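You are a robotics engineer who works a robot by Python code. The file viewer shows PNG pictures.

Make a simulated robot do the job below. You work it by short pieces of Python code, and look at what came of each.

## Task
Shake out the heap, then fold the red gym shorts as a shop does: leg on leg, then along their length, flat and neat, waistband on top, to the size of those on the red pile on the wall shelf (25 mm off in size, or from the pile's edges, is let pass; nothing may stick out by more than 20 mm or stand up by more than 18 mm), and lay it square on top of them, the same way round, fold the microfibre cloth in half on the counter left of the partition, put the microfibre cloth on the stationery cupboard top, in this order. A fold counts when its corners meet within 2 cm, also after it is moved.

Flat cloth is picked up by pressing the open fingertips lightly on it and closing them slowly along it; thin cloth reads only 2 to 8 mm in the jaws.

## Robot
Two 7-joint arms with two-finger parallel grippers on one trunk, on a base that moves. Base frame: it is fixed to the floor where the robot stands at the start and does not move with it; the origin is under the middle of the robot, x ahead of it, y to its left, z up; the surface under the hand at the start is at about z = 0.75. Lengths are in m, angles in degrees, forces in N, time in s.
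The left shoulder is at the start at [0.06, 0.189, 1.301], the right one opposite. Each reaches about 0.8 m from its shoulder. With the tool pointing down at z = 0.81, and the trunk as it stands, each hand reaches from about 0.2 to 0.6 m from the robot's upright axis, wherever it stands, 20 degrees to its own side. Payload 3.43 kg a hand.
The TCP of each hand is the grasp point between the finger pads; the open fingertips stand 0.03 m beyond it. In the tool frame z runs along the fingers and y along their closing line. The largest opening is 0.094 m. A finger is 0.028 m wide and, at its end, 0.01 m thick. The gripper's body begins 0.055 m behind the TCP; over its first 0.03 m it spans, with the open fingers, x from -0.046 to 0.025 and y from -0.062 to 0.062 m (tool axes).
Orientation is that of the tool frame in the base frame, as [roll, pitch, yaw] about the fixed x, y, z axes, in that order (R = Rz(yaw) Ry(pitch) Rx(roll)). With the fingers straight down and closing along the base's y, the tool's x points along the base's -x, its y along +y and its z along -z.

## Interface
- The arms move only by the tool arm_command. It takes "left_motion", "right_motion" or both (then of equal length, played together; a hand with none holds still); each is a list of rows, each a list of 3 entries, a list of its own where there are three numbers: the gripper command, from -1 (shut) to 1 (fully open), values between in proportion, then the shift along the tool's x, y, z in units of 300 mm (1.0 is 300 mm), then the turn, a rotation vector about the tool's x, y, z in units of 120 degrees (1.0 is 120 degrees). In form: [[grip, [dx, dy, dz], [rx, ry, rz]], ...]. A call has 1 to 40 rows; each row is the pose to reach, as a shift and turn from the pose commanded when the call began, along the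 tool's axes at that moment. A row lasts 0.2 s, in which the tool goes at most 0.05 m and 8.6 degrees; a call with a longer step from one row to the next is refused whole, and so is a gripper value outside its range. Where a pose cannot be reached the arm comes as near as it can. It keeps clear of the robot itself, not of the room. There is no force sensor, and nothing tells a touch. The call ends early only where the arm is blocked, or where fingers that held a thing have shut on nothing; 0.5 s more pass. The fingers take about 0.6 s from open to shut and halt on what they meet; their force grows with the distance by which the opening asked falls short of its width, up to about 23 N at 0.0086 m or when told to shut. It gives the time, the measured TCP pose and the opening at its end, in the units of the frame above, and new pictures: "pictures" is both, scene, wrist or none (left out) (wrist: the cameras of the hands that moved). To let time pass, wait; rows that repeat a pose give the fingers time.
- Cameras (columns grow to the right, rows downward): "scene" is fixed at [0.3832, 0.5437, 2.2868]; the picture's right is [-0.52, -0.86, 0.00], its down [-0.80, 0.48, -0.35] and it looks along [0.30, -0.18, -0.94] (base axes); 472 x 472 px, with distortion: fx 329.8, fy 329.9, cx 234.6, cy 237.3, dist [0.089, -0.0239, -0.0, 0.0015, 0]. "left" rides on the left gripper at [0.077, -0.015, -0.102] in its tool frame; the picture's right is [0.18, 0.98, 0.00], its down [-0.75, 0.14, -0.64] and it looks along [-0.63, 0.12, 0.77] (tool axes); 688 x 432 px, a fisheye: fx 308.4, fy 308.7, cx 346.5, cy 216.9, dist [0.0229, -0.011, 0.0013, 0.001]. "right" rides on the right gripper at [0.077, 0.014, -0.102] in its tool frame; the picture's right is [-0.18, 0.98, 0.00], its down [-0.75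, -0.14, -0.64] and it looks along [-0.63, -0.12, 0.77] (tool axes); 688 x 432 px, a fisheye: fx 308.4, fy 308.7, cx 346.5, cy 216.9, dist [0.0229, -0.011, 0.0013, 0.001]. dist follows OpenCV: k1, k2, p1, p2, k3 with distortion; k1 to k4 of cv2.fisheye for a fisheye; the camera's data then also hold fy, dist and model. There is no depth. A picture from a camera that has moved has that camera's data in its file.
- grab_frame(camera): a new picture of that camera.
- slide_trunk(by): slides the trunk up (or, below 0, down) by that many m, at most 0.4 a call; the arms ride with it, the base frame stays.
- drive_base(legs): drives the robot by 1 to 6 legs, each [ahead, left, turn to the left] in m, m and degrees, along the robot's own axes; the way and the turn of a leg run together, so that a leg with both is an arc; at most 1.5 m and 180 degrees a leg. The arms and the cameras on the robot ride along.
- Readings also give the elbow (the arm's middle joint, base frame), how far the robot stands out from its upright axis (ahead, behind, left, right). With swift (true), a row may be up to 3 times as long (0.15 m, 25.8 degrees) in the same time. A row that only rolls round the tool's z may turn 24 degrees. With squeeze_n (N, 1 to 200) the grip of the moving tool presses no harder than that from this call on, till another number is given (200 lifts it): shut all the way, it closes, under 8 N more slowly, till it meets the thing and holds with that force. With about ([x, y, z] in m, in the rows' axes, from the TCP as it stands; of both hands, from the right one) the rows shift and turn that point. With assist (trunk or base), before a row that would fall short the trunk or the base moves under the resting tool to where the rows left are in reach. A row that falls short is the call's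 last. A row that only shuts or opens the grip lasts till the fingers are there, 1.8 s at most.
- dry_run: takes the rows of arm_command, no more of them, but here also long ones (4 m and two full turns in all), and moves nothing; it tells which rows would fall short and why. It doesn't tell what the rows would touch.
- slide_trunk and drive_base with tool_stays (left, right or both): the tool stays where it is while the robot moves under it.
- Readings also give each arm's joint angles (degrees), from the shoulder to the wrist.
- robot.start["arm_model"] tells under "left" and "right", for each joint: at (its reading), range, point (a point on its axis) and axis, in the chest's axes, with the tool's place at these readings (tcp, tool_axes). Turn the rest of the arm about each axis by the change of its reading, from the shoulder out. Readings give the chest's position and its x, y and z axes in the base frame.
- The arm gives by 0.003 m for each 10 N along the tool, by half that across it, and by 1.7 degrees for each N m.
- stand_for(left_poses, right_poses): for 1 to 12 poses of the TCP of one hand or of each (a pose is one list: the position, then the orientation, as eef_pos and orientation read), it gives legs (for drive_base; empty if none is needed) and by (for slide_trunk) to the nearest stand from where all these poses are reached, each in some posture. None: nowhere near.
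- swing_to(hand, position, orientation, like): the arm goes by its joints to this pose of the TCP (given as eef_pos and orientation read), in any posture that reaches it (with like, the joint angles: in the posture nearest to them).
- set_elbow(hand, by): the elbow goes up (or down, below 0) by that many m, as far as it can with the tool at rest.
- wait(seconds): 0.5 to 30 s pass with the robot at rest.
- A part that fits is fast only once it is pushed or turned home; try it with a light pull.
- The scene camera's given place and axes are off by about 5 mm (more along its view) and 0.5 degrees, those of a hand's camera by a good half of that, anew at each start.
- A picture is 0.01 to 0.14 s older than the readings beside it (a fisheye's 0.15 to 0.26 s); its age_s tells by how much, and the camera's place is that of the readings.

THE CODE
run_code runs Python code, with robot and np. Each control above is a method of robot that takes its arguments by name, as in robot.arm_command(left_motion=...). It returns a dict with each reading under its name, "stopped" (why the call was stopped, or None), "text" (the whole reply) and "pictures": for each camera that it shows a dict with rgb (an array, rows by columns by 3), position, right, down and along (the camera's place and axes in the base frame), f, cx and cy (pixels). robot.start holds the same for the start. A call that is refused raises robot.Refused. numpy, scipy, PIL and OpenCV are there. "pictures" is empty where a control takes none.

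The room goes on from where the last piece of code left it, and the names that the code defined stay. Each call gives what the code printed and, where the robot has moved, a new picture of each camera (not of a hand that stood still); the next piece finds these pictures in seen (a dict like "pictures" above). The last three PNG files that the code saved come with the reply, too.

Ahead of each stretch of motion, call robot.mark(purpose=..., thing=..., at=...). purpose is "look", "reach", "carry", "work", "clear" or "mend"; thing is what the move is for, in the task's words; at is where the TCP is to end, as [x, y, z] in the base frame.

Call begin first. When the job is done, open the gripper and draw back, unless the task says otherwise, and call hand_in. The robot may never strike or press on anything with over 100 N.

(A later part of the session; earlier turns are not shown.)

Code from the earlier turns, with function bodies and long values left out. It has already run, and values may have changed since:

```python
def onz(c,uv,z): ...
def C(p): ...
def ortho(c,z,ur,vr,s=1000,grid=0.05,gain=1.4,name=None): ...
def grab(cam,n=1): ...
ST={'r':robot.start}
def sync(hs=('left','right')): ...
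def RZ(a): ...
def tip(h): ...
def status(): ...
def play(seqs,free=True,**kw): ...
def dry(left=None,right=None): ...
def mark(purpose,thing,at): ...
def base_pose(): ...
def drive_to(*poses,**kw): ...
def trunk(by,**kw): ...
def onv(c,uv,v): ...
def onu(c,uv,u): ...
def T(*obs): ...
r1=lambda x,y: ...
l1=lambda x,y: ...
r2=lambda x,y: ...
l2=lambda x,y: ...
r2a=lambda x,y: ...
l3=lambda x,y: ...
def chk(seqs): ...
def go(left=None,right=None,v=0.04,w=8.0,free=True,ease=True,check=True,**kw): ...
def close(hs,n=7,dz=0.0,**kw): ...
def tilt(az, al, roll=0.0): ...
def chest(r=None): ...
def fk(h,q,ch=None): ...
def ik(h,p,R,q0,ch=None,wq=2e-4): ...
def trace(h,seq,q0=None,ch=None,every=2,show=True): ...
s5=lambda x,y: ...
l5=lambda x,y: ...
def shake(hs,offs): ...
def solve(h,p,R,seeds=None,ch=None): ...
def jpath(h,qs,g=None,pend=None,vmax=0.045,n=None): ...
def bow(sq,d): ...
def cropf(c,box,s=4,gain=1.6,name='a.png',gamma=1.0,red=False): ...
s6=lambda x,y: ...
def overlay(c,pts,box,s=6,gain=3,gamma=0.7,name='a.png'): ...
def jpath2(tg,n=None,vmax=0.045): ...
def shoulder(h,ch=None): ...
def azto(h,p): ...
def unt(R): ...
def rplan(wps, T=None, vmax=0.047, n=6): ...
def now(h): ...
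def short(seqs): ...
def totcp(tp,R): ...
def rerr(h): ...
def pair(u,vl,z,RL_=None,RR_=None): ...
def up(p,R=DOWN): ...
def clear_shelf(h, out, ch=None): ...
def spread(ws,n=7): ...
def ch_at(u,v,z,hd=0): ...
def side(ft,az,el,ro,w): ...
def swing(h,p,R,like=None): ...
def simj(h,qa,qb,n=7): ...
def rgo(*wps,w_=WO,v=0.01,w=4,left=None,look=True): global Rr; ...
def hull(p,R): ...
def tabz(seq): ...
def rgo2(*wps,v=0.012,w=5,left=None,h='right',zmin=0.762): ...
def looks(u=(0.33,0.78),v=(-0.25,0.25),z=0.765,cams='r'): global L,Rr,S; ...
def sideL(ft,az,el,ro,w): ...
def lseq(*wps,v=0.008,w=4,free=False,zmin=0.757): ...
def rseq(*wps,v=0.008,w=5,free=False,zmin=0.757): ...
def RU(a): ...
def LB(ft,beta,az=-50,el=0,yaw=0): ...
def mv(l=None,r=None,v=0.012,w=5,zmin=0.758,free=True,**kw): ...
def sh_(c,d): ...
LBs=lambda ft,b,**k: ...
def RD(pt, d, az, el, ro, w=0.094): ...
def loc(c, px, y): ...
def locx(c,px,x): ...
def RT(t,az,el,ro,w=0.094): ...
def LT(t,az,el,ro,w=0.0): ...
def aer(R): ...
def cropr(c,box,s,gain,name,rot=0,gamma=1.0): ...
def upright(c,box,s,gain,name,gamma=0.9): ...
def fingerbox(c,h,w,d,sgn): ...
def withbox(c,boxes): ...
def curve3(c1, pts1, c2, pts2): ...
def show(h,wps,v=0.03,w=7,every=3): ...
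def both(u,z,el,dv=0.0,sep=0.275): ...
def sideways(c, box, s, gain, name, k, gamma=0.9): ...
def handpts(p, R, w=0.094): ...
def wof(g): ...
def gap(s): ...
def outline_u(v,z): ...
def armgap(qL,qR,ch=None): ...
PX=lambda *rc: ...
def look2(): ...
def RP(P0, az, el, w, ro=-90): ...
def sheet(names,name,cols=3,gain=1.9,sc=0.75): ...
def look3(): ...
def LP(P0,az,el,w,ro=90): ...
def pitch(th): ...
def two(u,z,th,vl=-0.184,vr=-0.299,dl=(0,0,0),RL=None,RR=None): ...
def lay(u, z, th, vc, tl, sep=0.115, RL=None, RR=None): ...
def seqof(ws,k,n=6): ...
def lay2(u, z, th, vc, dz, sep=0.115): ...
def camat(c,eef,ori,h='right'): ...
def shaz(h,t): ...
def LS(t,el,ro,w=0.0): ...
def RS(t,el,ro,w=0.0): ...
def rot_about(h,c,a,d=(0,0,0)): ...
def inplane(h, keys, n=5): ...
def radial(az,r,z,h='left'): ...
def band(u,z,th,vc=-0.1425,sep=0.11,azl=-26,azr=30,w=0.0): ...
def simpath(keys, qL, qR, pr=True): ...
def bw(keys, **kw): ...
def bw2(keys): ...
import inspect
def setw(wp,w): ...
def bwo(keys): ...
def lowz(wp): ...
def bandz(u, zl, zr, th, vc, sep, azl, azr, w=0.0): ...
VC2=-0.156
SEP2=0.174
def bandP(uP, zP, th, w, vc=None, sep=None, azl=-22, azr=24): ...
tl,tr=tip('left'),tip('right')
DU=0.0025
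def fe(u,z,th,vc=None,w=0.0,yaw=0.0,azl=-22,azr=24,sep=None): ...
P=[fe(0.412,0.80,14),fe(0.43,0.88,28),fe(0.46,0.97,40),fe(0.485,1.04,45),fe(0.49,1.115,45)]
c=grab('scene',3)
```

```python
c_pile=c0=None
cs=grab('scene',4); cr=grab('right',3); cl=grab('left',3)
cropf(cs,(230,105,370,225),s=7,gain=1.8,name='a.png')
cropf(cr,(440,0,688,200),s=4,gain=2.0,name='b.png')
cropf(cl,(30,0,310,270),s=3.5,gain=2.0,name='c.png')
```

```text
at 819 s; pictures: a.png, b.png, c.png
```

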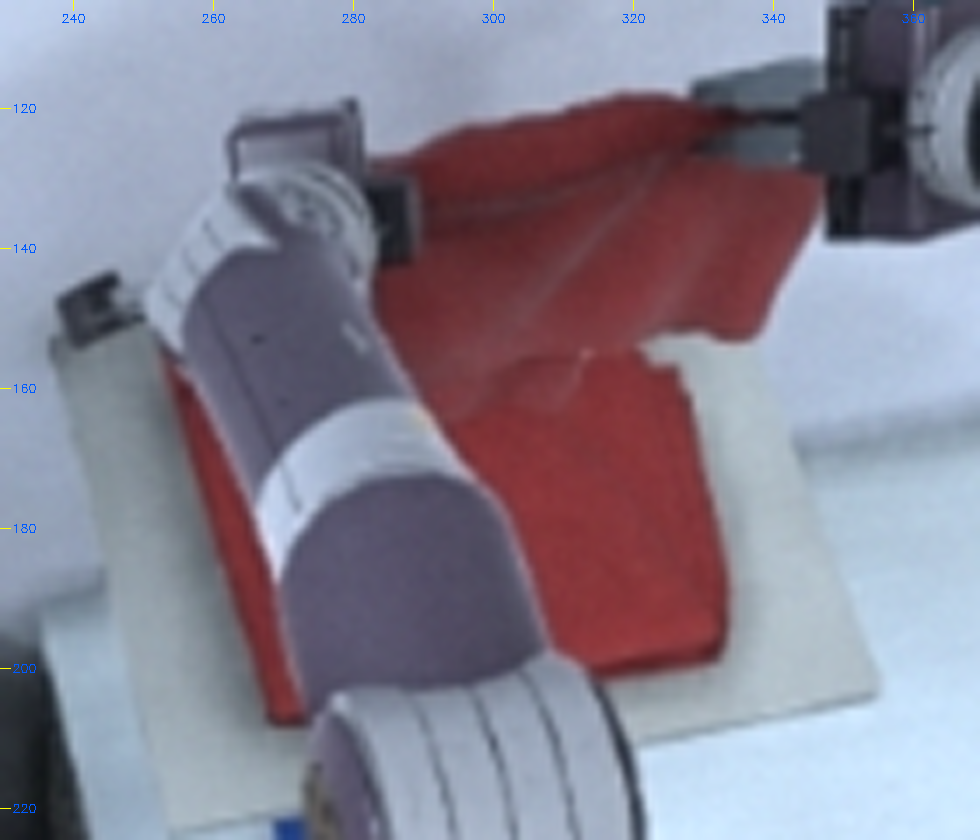

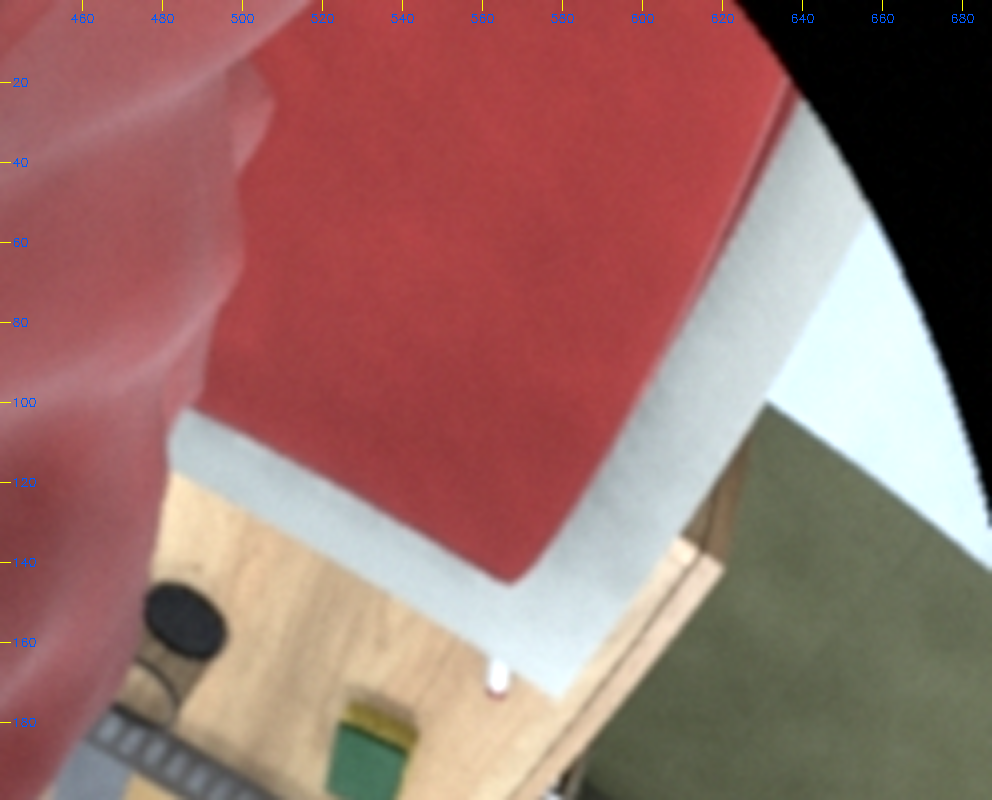

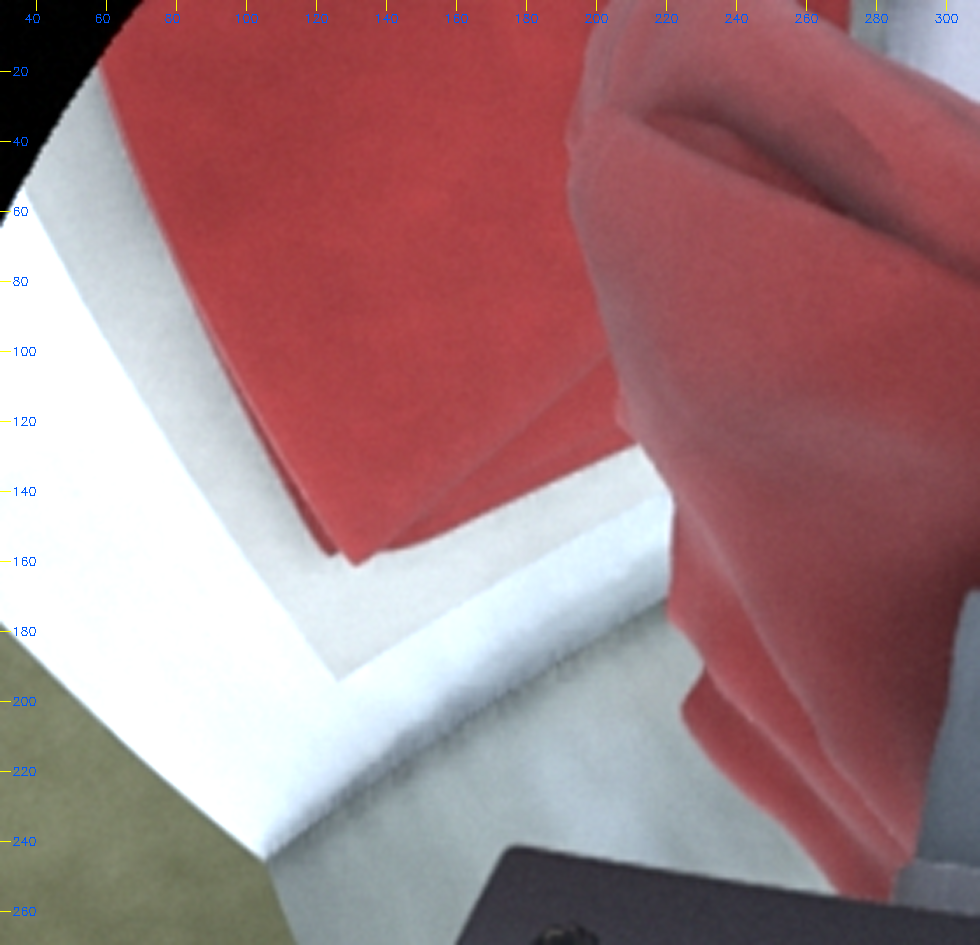

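```python
print('pile FL top',T((cr,(567.5,146)),(cs,(267.8,207))))
print('pile FR top',T((cl,(131.5,161.5)),(cs,(332,195.5))))
print('pile FR low',T((cl,(124,158.5)),(cs,(332.5,198.7))))
print('shelf FR',T((cl,(127,194.5)),(cs,(355,204))))
print('shelf FL',T((cr,(579,174.5)),(cs,(253.5,223.5))))
for z in (1.10,1.11,1.12):
    print(z,'FL',np.round(C(onz(cr,(567.5,146),z)),3),'left edge',np.round(C(onz(cr,(488,102),z)),3),'FR',np.round(C(onz(cl,(131.5,161.5),z)),3),'back',np.round(C(onz(cl,(272,10),z)),3))
print('hem outer corner',T((cl,(224,203)),(cs,(338,152.5))))
print('hem lower corner',T((cl,(221,175)),(cs,(330,152))))
print('band R corner',T((cl,(206,118)),(cs,(310,163))))
print('band R corner r',T((cr,(508,25)),(cs,(296,164))))
```

```text
pile FL top (array([0.7183, 0.3998, 1.113 ]), [0.0047, 0.0047])
pile FR top (array([0.7218, 0.1284, 1.0902]), [0.0007, 0.0007])
pile FR low (array([0.7132, 0.1255, 1.074 ]), [0.0012, 0.0012])
shelf FR (array([0.6781, 0.0383, 1.0646]), [0.0017, 0.0017])
shelf FL (array([0.673 , 0.4665, 1.0839]), [0.0053, 0.0053])
1.1 FL [[0.721 0.415 1.1  ]] left edge [[0.861 0.415 1.1  ]] FR [[0.723 0.137 1.1  ]] back [[0.986 0.292 1.1  ]]
1.11 FL [[0.722 0.406 1.11 ]] left edge [[0.858 0.406 1.11 ]] FR [[0.724 0.147 1.11 ]] back [[0.979 0.298 1.11 ]]
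1.12 FL [[0.723 0.397 1.12 ]] left edge [[0.855 0.397 1.12 ]] FR [[0.725 0.157 1.12 ]] back [[0.973 0.303 1.12 ]]
hem outer corner (array([0.8134, 0.1241, 1.2476]), [0.0016, 0.0016])
hem lower corner (array([0.8327, 0.1419, 1.2208]), [0.0065, 0.0065])
band R corner (array([0.8432, 0.2018, 1.1632]), [0.0002, 0.0002])
band R corner r (array([0.8497, 0.2505, 1.1504]), [0.0077, 0.0077])
at 819 s; pictures: none, as the robot has not moved
```

```python
sync()
VC2=0.287
LAY=[(0.92,1.40,45),(0.955,1.365,45),(0.945,1.335,45),(0.922,1.30,43),(0.897,1.268,41),(0.862,1.246,38),(0.826,1.22,34),(0.792,1.188,29),(0.766,1.155,24),(0.753,1.128,20)]
P=[fe(*k) for k in LAY]
show('left',[p[0] for p in P]); show('right',[p[1] for p in P])
for k,p in zip(LAY,P):
    hp=handpts(p[0][0],p[0][1],0.01) if False else None
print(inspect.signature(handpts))
```

```text
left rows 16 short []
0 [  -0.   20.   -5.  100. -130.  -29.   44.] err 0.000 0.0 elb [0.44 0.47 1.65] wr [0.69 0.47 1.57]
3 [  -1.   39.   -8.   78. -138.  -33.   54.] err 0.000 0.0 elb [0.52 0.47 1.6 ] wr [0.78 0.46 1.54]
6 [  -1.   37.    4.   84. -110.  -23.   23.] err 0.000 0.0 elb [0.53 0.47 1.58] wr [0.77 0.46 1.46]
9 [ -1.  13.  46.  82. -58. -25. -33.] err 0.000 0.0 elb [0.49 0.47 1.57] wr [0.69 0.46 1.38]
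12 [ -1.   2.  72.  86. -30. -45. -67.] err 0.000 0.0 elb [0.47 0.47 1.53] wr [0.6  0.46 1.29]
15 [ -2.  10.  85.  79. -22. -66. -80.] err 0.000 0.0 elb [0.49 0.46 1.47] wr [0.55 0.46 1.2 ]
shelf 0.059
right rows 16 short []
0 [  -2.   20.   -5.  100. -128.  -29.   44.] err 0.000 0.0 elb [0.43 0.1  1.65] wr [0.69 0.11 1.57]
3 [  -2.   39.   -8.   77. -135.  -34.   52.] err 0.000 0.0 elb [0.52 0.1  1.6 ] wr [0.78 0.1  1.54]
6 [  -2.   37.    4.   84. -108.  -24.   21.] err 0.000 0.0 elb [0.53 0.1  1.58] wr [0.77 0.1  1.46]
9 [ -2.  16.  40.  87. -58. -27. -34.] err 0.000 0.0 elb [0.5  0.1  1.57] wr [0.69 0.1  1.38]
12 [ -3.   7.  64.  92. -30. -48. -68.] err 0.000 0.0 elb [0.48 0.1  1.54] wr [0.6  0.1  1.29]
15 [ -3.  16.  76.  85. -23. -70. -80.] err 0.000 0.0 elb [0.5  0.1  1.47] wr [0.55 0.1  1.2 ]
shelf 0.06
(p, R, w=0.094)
at 819 s; pictures: scene
```

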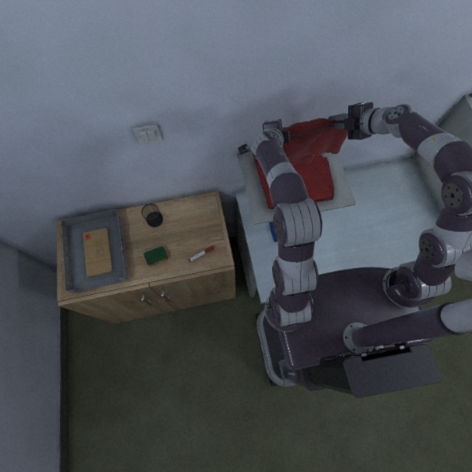

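```python
def clr(wp,w=0.012):
    H=np.array(handpts(wp[0],wp[1],w))
    m=H[:,0]>0.665
    return round(H[:,0].max(),3), (round(H[m,2].min(),3) if m.any() else None), round(H[:,2].min(),3)
for k,p in zip(LAY,P): print(k,clr(p[0]),clr(p[1]))
mark('carry','red gym shorts',(0.925,0.287,1.39))
Q=[fe(0.90,1.405,45),fe(0.945,1.372,45)]
mv(l=[p[0] for p in Q],r=[p[1] for p in Q],v=0.012,w=4)
status()
cs=grab('scene',3)
cropf(cs,(230,85,370,215),s=7,gain=1.8,name='a.png')
```

```text
(0.92, 1.4, 45) (np.float64(0.938), np.float64(1.382), np.float64(1.382)) (np.float64(0.935), np.float64(1.385), np.float64(1.385))
(0.955, 1.365, 45) (np.float64(0.973), np.float64(1.347), np.float64(1.347)) (np.float64(0.97), np.float64(1.35), np.float64(1.35))
(0.945, 1.335, 45) (np.float64(0.963), np.float64(1.317), np.float64(1.317)) (np.float64(0.96), np.float64(1.32), np.float64(1.32))
(0.922, 1.3, 43) (np.float64(0.94), np.float64(1.282), np.float64(1.282)) (np.float64(0.937), np.float64(1.285), np.float64(1.285))
(0.897, 1.268, 41) (np.float64(0.915), np.float64(1.249), np.float64(1.249)) (np.float64(0.911), np.float64(1.252), np.float64(1.252))
(0.862, 1.246, 38) (np.float64(0.879), np.float64(1.227), np.float64(1.227)) (np.float64(0.876), np.float64(1.23), np.float64(1.23))
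(0.826, 1.22, 34) (np.float64(0.842), np.float64(1.201), np.float64(1.201)) (np.float64(0.839), np.float64(1.203), np.float64(1.203))
(0.792, 1.188, 29) (np.float64(0.808), np.float64(1.166), np.float64(1.166)) (np.float64(0.804), np.float64(1.168), np.float64(1.168))
(0.766, 1.155, 24) (np.float64(0.78), np.float64(1.126), np.float64(1.126)) (np.float64(0.776), np.float64(1.127), np.float64(1.127))
(0.753, 1.128, 20) (np.float64(0.766), np.float64(1.093), np.float64(1.093)) (np.float64(0.762), np.float64(1.094), np.float64(1.094))
w 0.0084 0.011 qL [-0.4, 40.9, -6.6, 76.6, -135.1, -31.8, 50.4] qR [-1.8, 40.9, -6.5, 76.1, -133.7, -32.8, 49.7] tabz 1.375
t 821.6 stopped None base [0.2435 0.2777] -0.1 chest z 1.3582
  left tcp [0.9266 0.3825 1.3901] tip [0.9462 0.3712 1.3705] z [ 0.66 -0.38 -0.65] y [0.71 0.   0.71] w 0.0084 err [0. 0. 0.] 
      q [-0.4, 40.9, -6.6, 76.6, -135.1, -31.8, 50.4] elb [0.524 0.463 1.59 ]
  right tcp [0.9228 0.1847 1.3933] tip [0.9421 0.197  1.3739] z [ 0.64  0.41 -0.65] y [-0.71 -0.   -0.71] w 0.011 err [0. 0. 0.] 
      q [-1.8, 40.9, -6.5, 76.1, -133.7, -32.8, 49.7] elb [0.521 0.094 1.59 ]
at 823 s; pictures: scene, right, left, a.png
```

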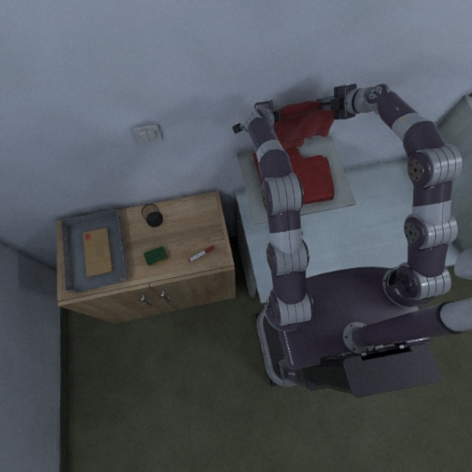

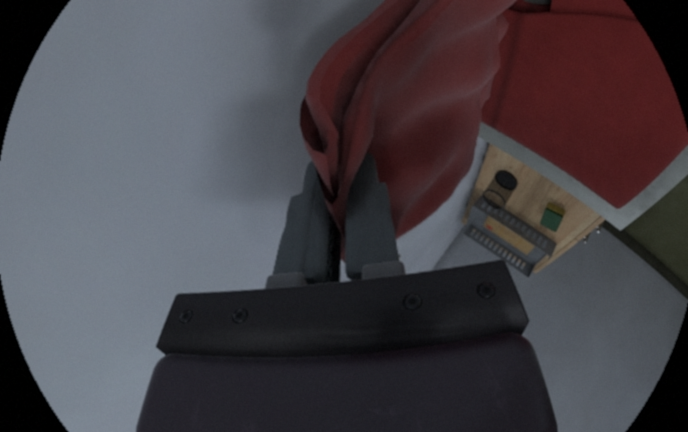

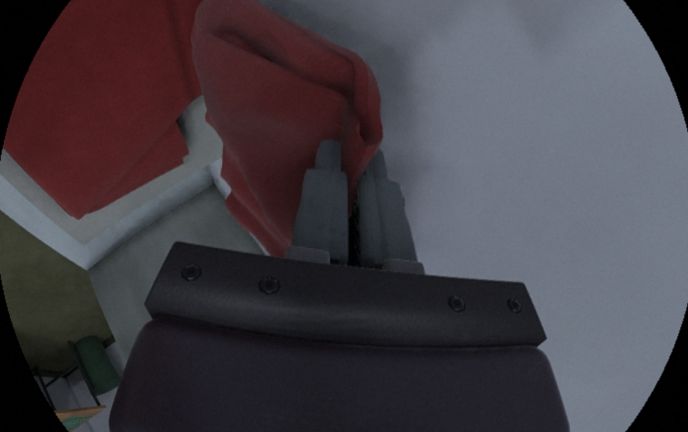

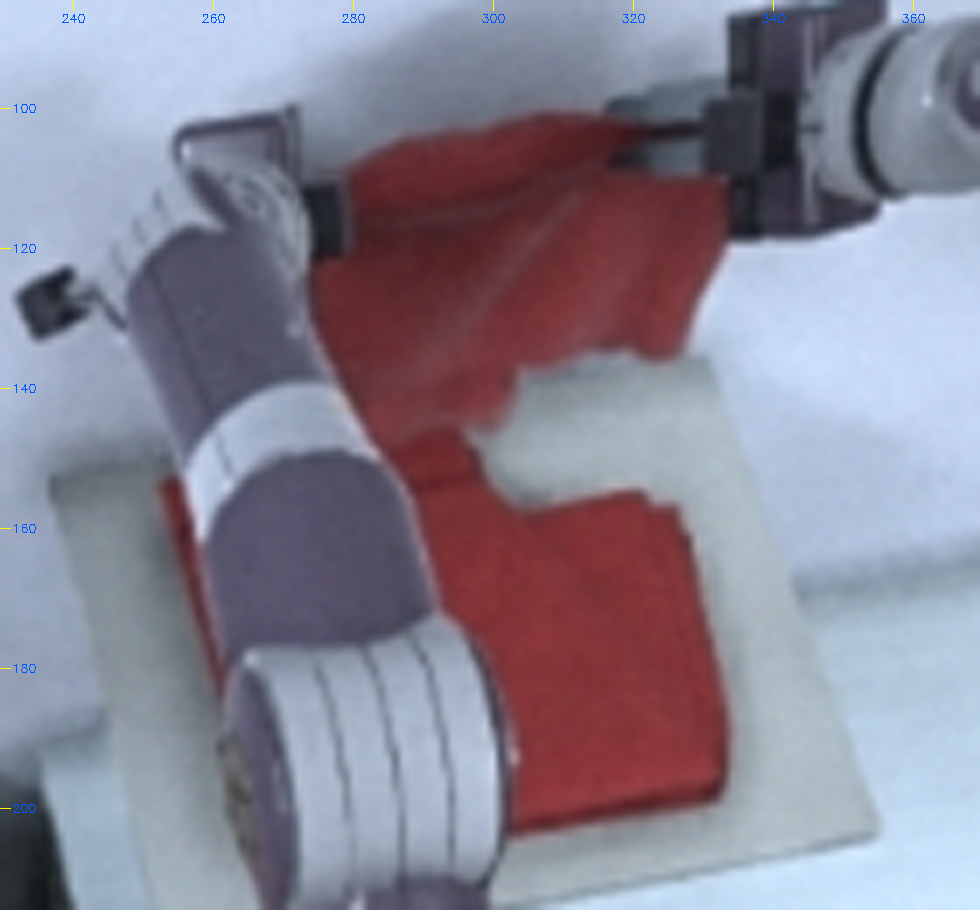

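```python
VC2=0.289
mark('carry','red gym shorts',(0.895,0.289,1.31))
Q=[fe(0.961,1.360,45),fe(0.959,1.343,45),fe(0.945,1.325,45),fe(0.917,1.295,43)]
mv(l=[p[0] for p in Q],r=[p[1] for p in Q],v=0.009,w=4)
status()
cs=grab('scene',3)
cropf(cs,(230,95,370,215),s=7,gain=1.8,name='a.png')
```

```text
w 0.0084 0.011 qL [0.0, 34.6, 6.9, 86.9, -101.7, -21.9, 12.8] qR [-2.7, 34.4, 7.5, 86.4, -98.9, -22.4, 11.4] tabz 1.295
t 827.4 stopped None base [0.2435 0.2777] -0.1 chest z 1.3582
  left tcp [0.8991 0.388  1.3126] tip [0.9194 0.3769 1.2935] z [ 0.68 -0.37 -0.64] y [0.68 0.   0.73] w 0.0084 err [0. 0. 0.] 
      q [0.0, 34.6, 6.9, 86.9, -101.7, -21.9, 12.8] elb [0.523 0.465 1.585]
  right tcp [0.8956 0.1906 1.3148] tip [0.9157 0.2027 1.2961] z [ 0.67  0.4  -0.62] y [-0.68  0.   -0.73] w 0.011 err [0. 0. 0.] 
      q [-2.7, 34.4, 7.5, 86.4, -98.9, -22.4, 11.4] elb [0.52  0.097 1.584]
at 828 s; pictures: scene, right, left, a.png
```

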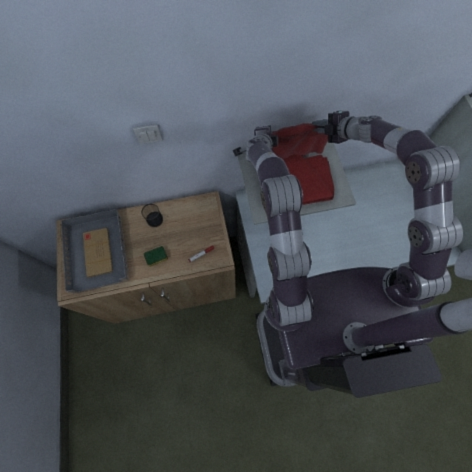

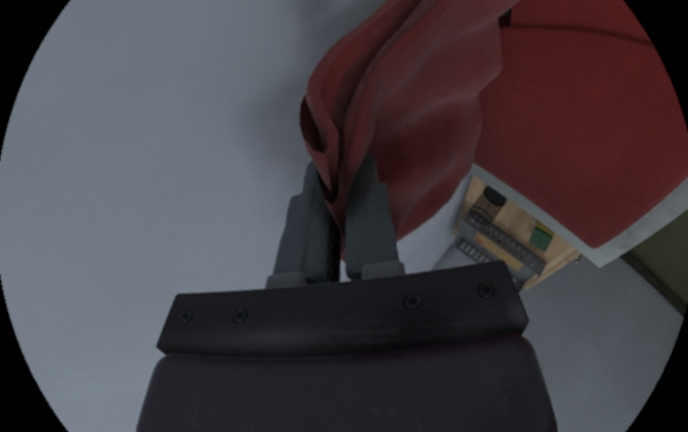

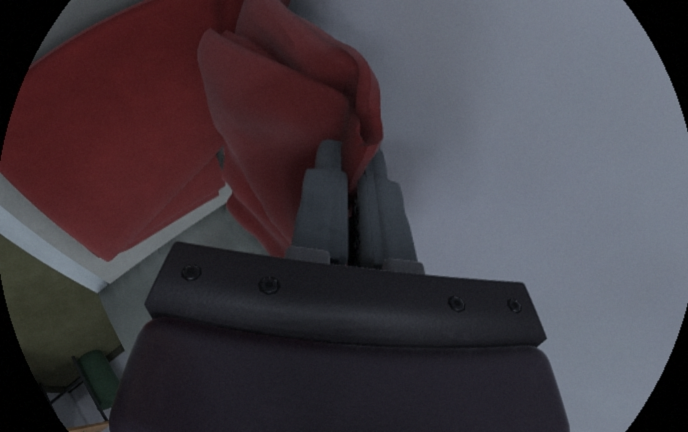

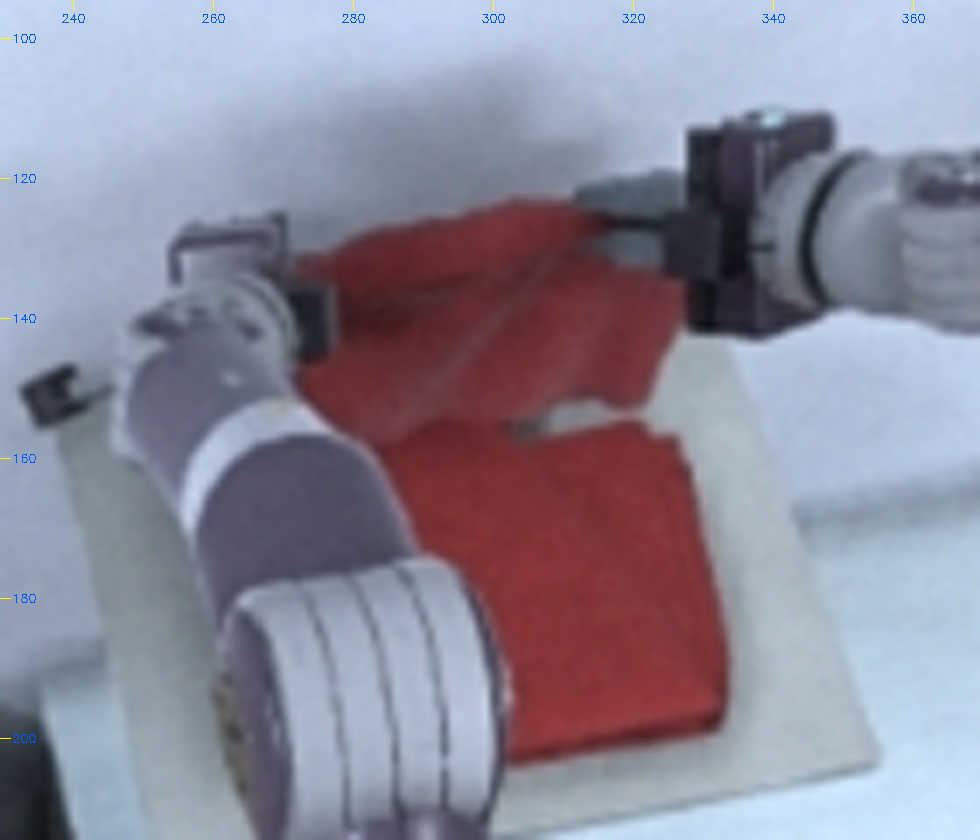

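```python
mark('carry','red gym shorts',(0.80,0.289,1.235))
Q=[fe(0.902,1.272,42),fe(0.864,1.246,38),fe(0.826,1.218,34)]
mv(l=[p[0] for p in Q],r=[p[1] for p in Q],v=0.009,w=4)
status()
cs=grab('scene',3); cl=grab('left',2); cr=grab('right',2)
cropf(cs,(230,115,370,225),s=7,gain=1.8,name='a.png')
cropf(cl,(100,0,460,280),s=3,gain=2.0,name='b.png')
```

```text
w 0.0084 0.011 qL [0.1, 14.0, 44.1, 95.5, -39.1, -36.2, -56.6] qR [-3.3, 14.4, 43.7, 95.3, -38.3, -36.4, -55.6] tabz 1.204
t 830.8 stopped None base [0.2435 0.2777] -0.1 chest z 1.3585
  left tcp [0.8039 0.3883 1.2326] tip [0.8269 0.3771 1.217 ] z [ 0.77 -0.38 -0.52] y [0.56 0.   0.83] w 0.0084 err [0. 0. 0.] 
      q [0.1, 14.0, 44.1, 95.5, -39.1, -36.2, -56.6] elb [0.493 0.465 1.567]
  right tcp [0.8011 0.1901 1.2351] tip [0.8238 0.2024 1.2198] z [ 0.76  0.41 -0.51] y [-0.56  0.   -0.83] w 0.011 err [0. 0. 0.] 
      q [-3.3, 14.4, 43.7, 95.3, -38.3, -36.4, -55.6] elb [0.491 0.099 1.567]
at 831 s; pictures: scene, right, left, a.png, b.png
```

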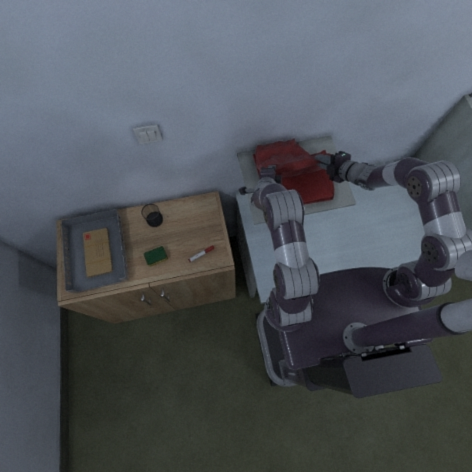

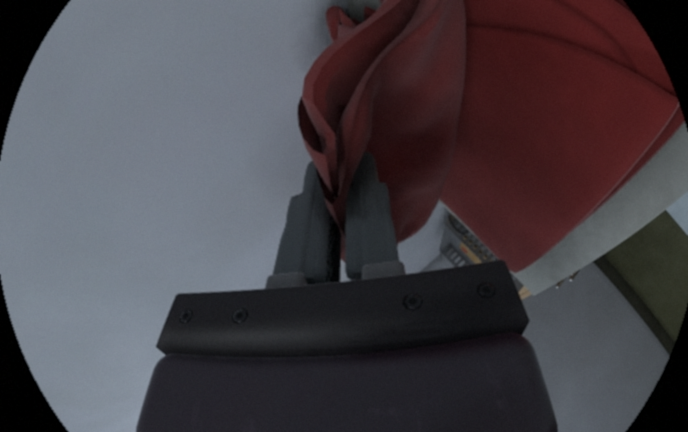

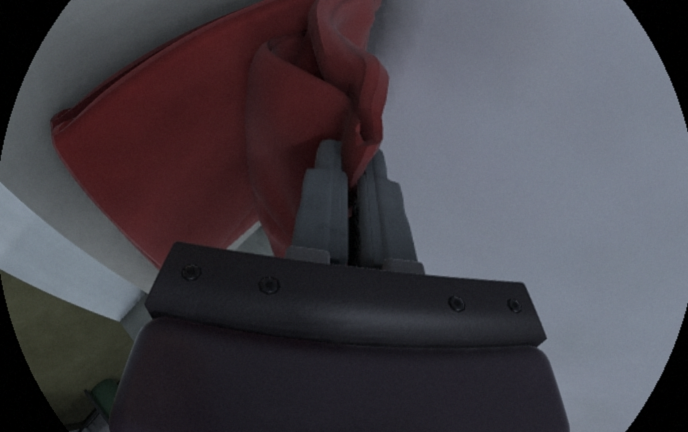

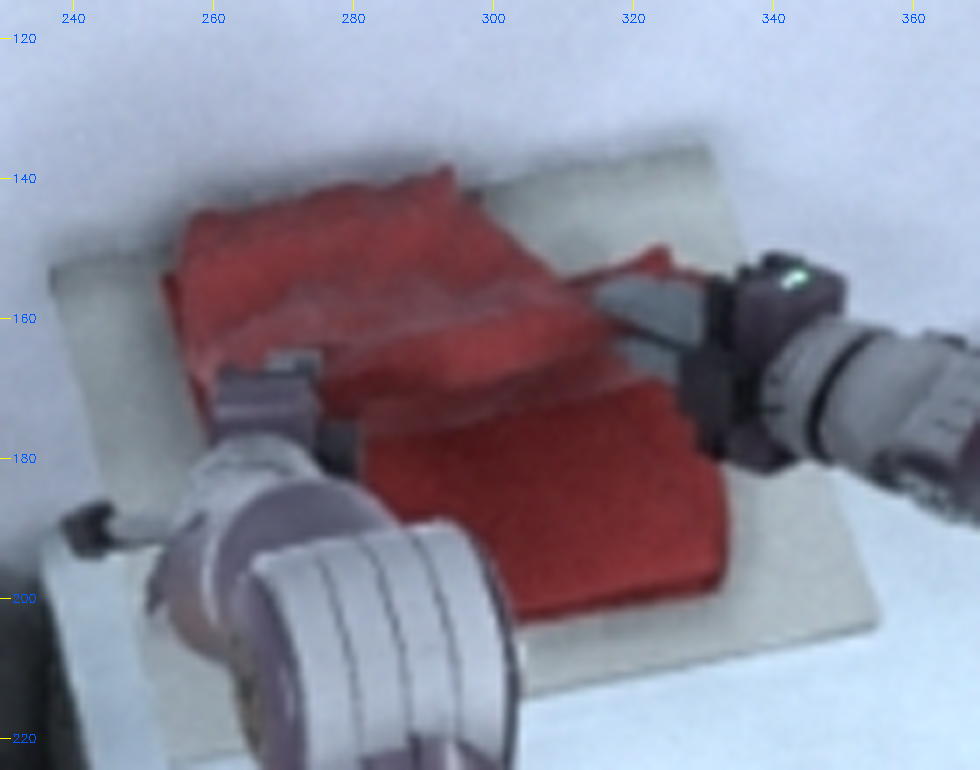

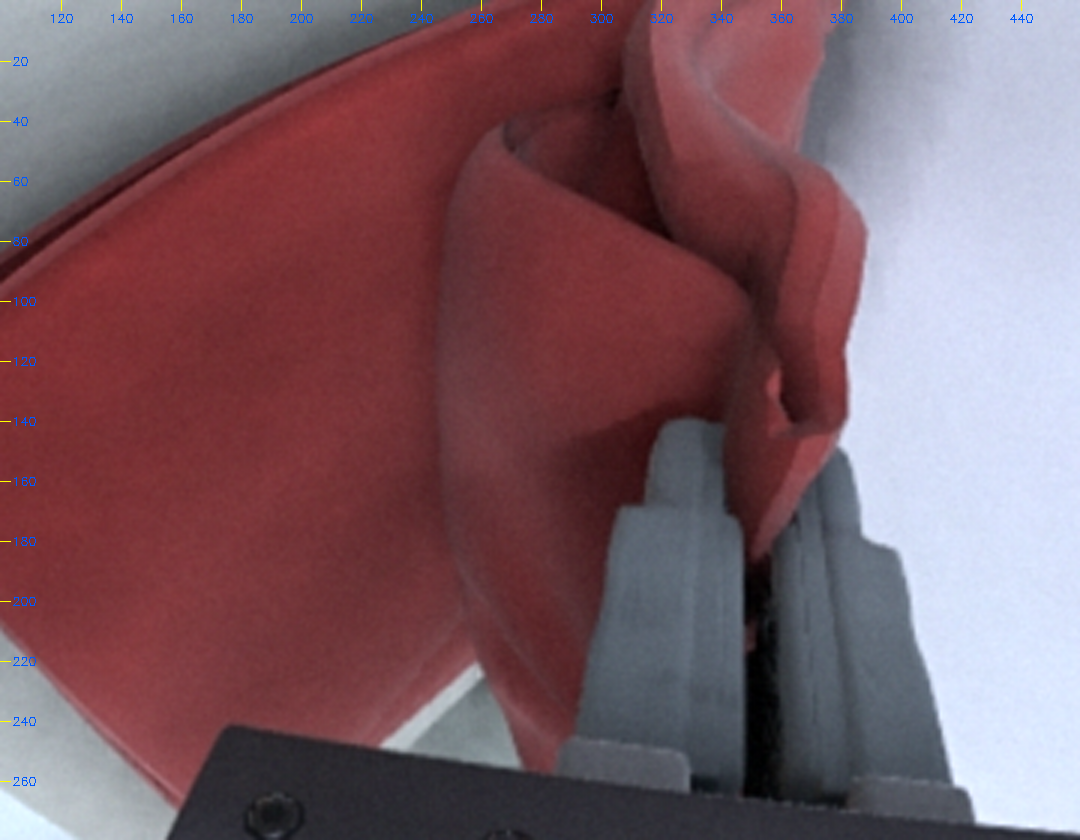

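```python
mark('carry','red gym shorts',(0.73,0.289,1.14))
Q=[fe(0.792,1.188,29),fe(0.767,1.157,24),fe(0.755,1.132,20)]
mv(l=[p[0] for p in Q],r=[p[1] for p in Q],v=0.009,w=4)
status(); print(ST['err'])
cs=grab('scene',4); cl=grab('left',2); cr=grab('right',2)
ortho(cs,1.125,(0.59,1.09),(-0.005,0.495),s=1700,name='a.png')
sideways(cl,(200,0,460,280),3.5,2.0,'b.png',-1)
sideways(cr,(230,0,490,280),3.5,2.0,'c.png',1)
```

```text
w 0.0084 0.0106 qL [-0.1, 21.4, 66.9, 92.2, -22.9, -72.1, -82.7] qR [-4.5, 21.4, 66.3, 92.6, -21.1, -72.1, -81.7] tabz 1.097
t 834.9 stopped None base [0.2435 0.2777] -0.1 chest z 1.3585
  left tcp [0.7317 0.3872 1.1399] tip [0.7579 0.3759 1.1304] z [ 0.87 -0.38 -0.32] y [ 0.34 -0.    0.94] w 0.0084 err [0. 0. 0.] 
      q [-0.1, 21.4, 66.9, 92.2, -22.9, -72.1, -82.7] elb [0.519 0.465 1.477]
  right tcp [0.7274 0.1901 1.1423] tip [0.7531 0.2023 1.1329] z [ 0.86  0.41 -0.31] y [-0.34 -0.   -0.94] w 0.0106 err [0. 0. 0.] 
      q [-4.5, 21.4, 66.3, 92.6, -21.1, -72.1, -81.7] elb [0.517 0.104 1.478]
{'left': array([ 0.0005, -0.0001, -0.0008]), 'right': array([0.0005, 0.0003, 0.0001])}
at 835 s; pictures: scene, right, left, a.png, b.png, c.png
```

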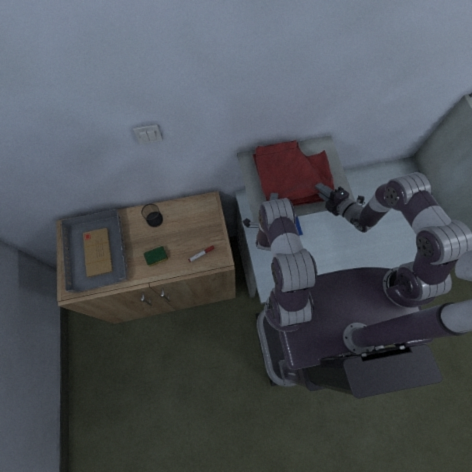

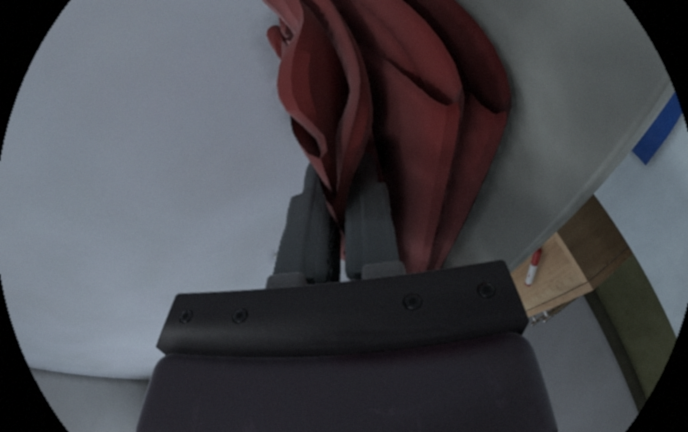

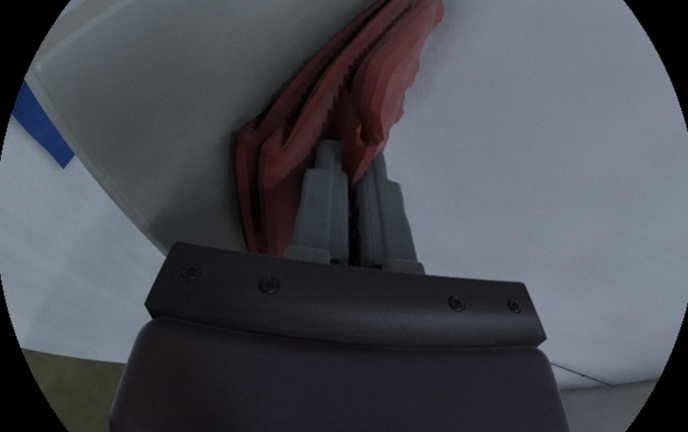

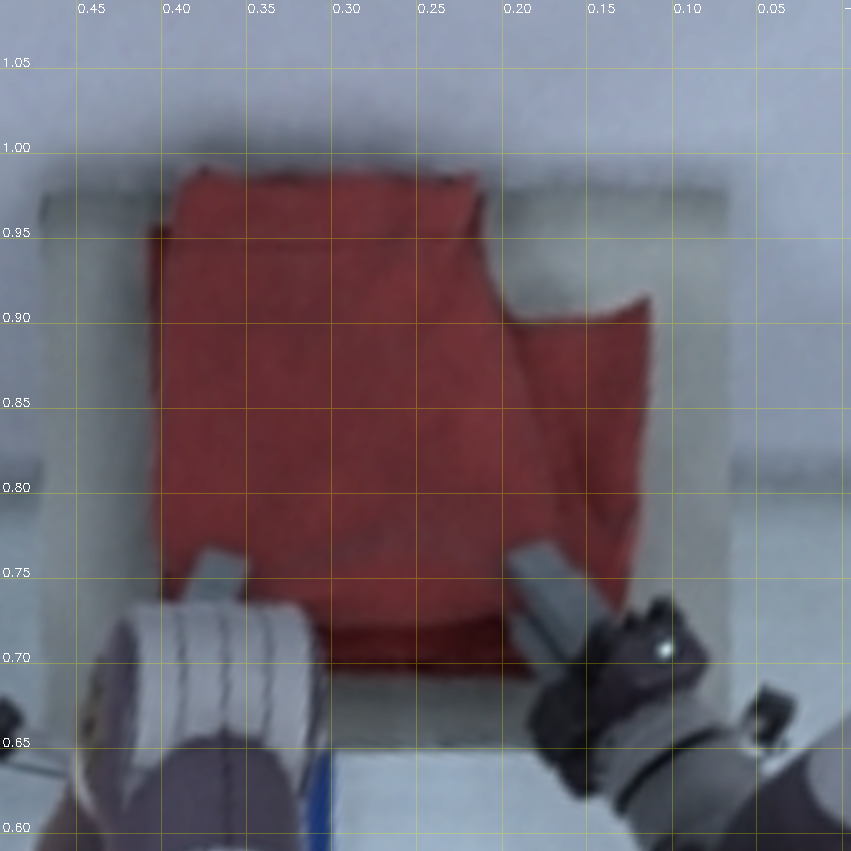

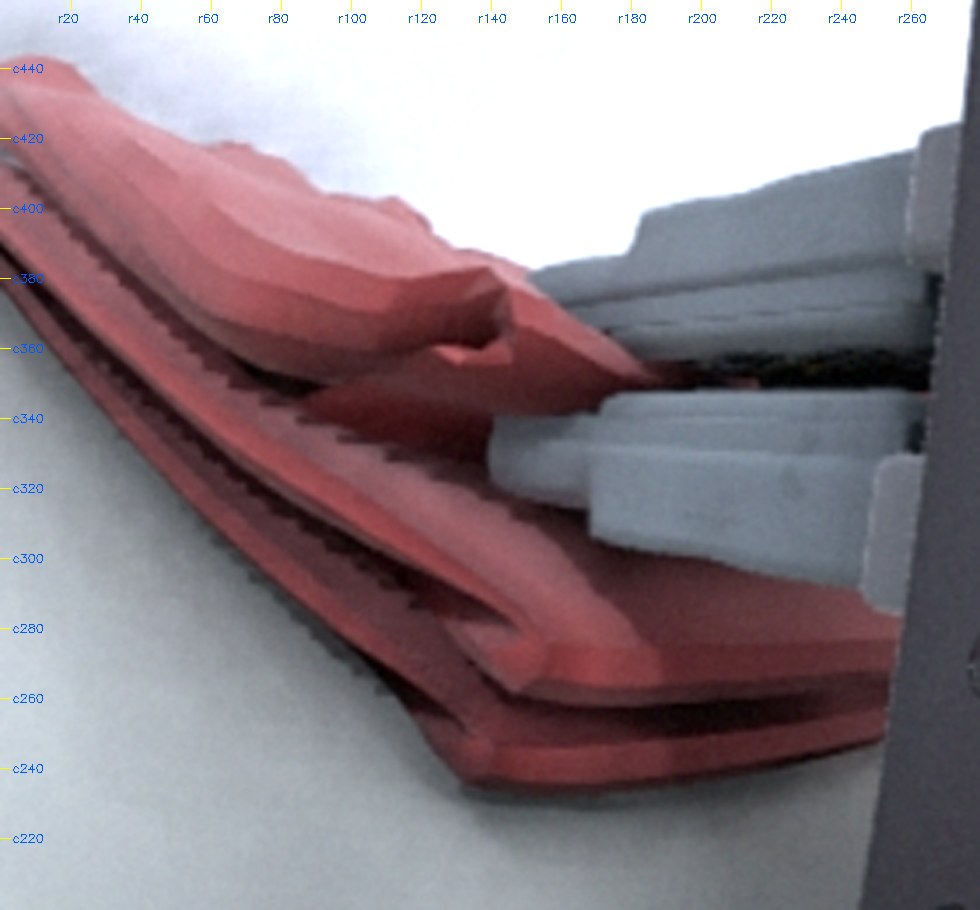

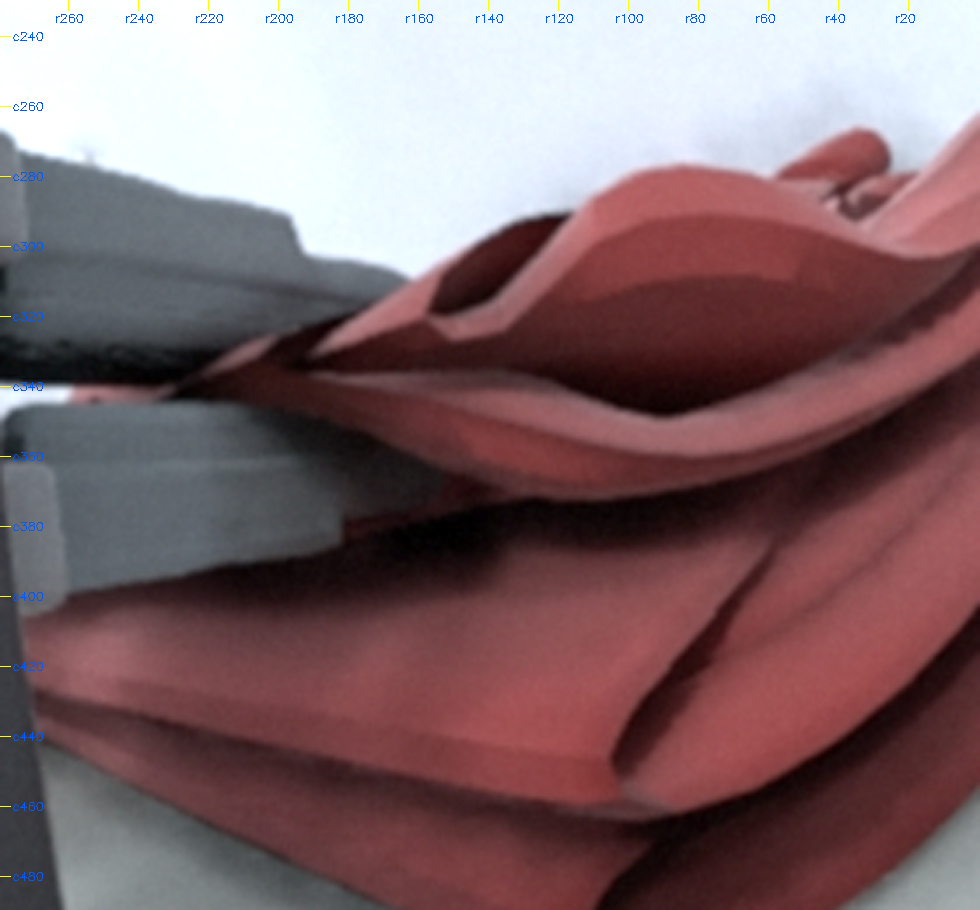

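```python
for z in (1.098,1.104):
    print(z,'pile FL',np.round(C(onz(cl,(277,150),z)),3),'front',np.round(C(onz(cl,(277,250),z)),3),'FR',np.round(C(onz(cr,(447,104),z)),3),'front',np.round(C(onz(cr,(419,270),z)),3))
print('pile FL',T((cl,(275,152)),(cr,(420,290))) if False else '')
print('mine L corner',np.round(C(onz(cl,(372,143),1.140)),3),np.round(C(onz(cl,(372,143),1.135)),3))
print('mine at finger L',np.round(C(onv(cl,(351,185),0.404)) if False else onv(cl,(351,185),0.404),3))
print('mine at finger R',np.round(onv(cr,(341,228),0.172),3),np.round(onv(cr,(332,190),0.15),3))
```

```text
1.098 pile FL [[0.746 0.381 1.098]] front [[0.739 0.265 1.098]] FR [[0.725 0.154 1.098]] front [[0.728 0.366 1.098]]
1.104 pile FL [[0.737 0.394 1.104]] front [[0.73  0.292 1.104]] FR [[0.718 0.145 1.104]] front [[0.72  0.333 1.104]]
pile FL 
mine L corner [[0.747 0.411 1.14 ]] [[0.79  0.365 1.135]]
mine at finger L [[0.729 0.404 1.14 ]]
mine at finger R [[0.71  0.172 1.149]] [[0.711 0.15  1.147]]
at 835 s; pictures: none, as the robot has not moved
```

```python
def feP(uP,zP,th,w):
    t=np.radians(th); ww=max(w,0.009)
    return fe(uP+np.sin(t)*ww/2,zP+np.cos(t)*ww/2,th,w=w)
mark('carry','red gym shorts',(0.722,0.289,1.14))
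Q=[fe(0.751,1.131,20),fe(0.748,1.130,20)]
play({'left':[q[0] for q in Q],'right':[q[1] for q in Q]})
mark('clear','red gym shorts',(0.65,0.289,1.165))
Q=[feP(0.7465,1.126,20,0.022),feP(0.7465,1.126,20,0.036),feP(0.746,1.126,20,0.05),feP(0.738,1.126,21,0.055),feP(0.727,1.126,22,0.055),feP(0.714,1.126,22,0.055),feP(0.70,1.127,22,0.055),feP(0.68,1.131,22,0.055),feP(0.665,1.137,22,0.055)]
play({'left':[q[0] for q in Q],'right':[q[1] for q in Q]})
status()
cs=grab('scene',4); cl=grab('left',2); cr=grab('right',2)
ortho(cs,1.125,(0.59,1.09),(-0.005,0.495),s=1700,name='a.png')
sideways(cl,(200,0,460,280),3.5,2.0,'b.png',-1)
sideways(cr,(230,0,490,280),3.5,2.0,'c.png',1)
```

```text
t 838.2 stopped None base [0.2435 0.2777] -0.1 chest z 1.3585
  left tcp [0.6521 0.3868 1.1717] tip [0.678  0.3756 1.1613] z [ 0.86 -0.37 -0.35] y [0.38 0.01 0.93] w 0.0551 err [0. 0. 0.] 
      q [-0.8, 6.4, 71.6, 111.1, -21.2, -78.1, -84.4] elb [0.481 0.462 1.516]
  right tcp [0.6471 0.1894 1.1734] tip [0.6726 0.2016 1.1633] z [ 0.85  0.41 -0.34] y [-0.37  0.   -0.93] w 0.0547 err [0. 0. 0.] 
      q [-6.2, 6.7, 71.3, 111.0, -18.9, -78.8, -83.8] elb [0.479 0.107 1.516]
at 838 s; pictures: scene, right, left, a.png, b.png, c.png
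```

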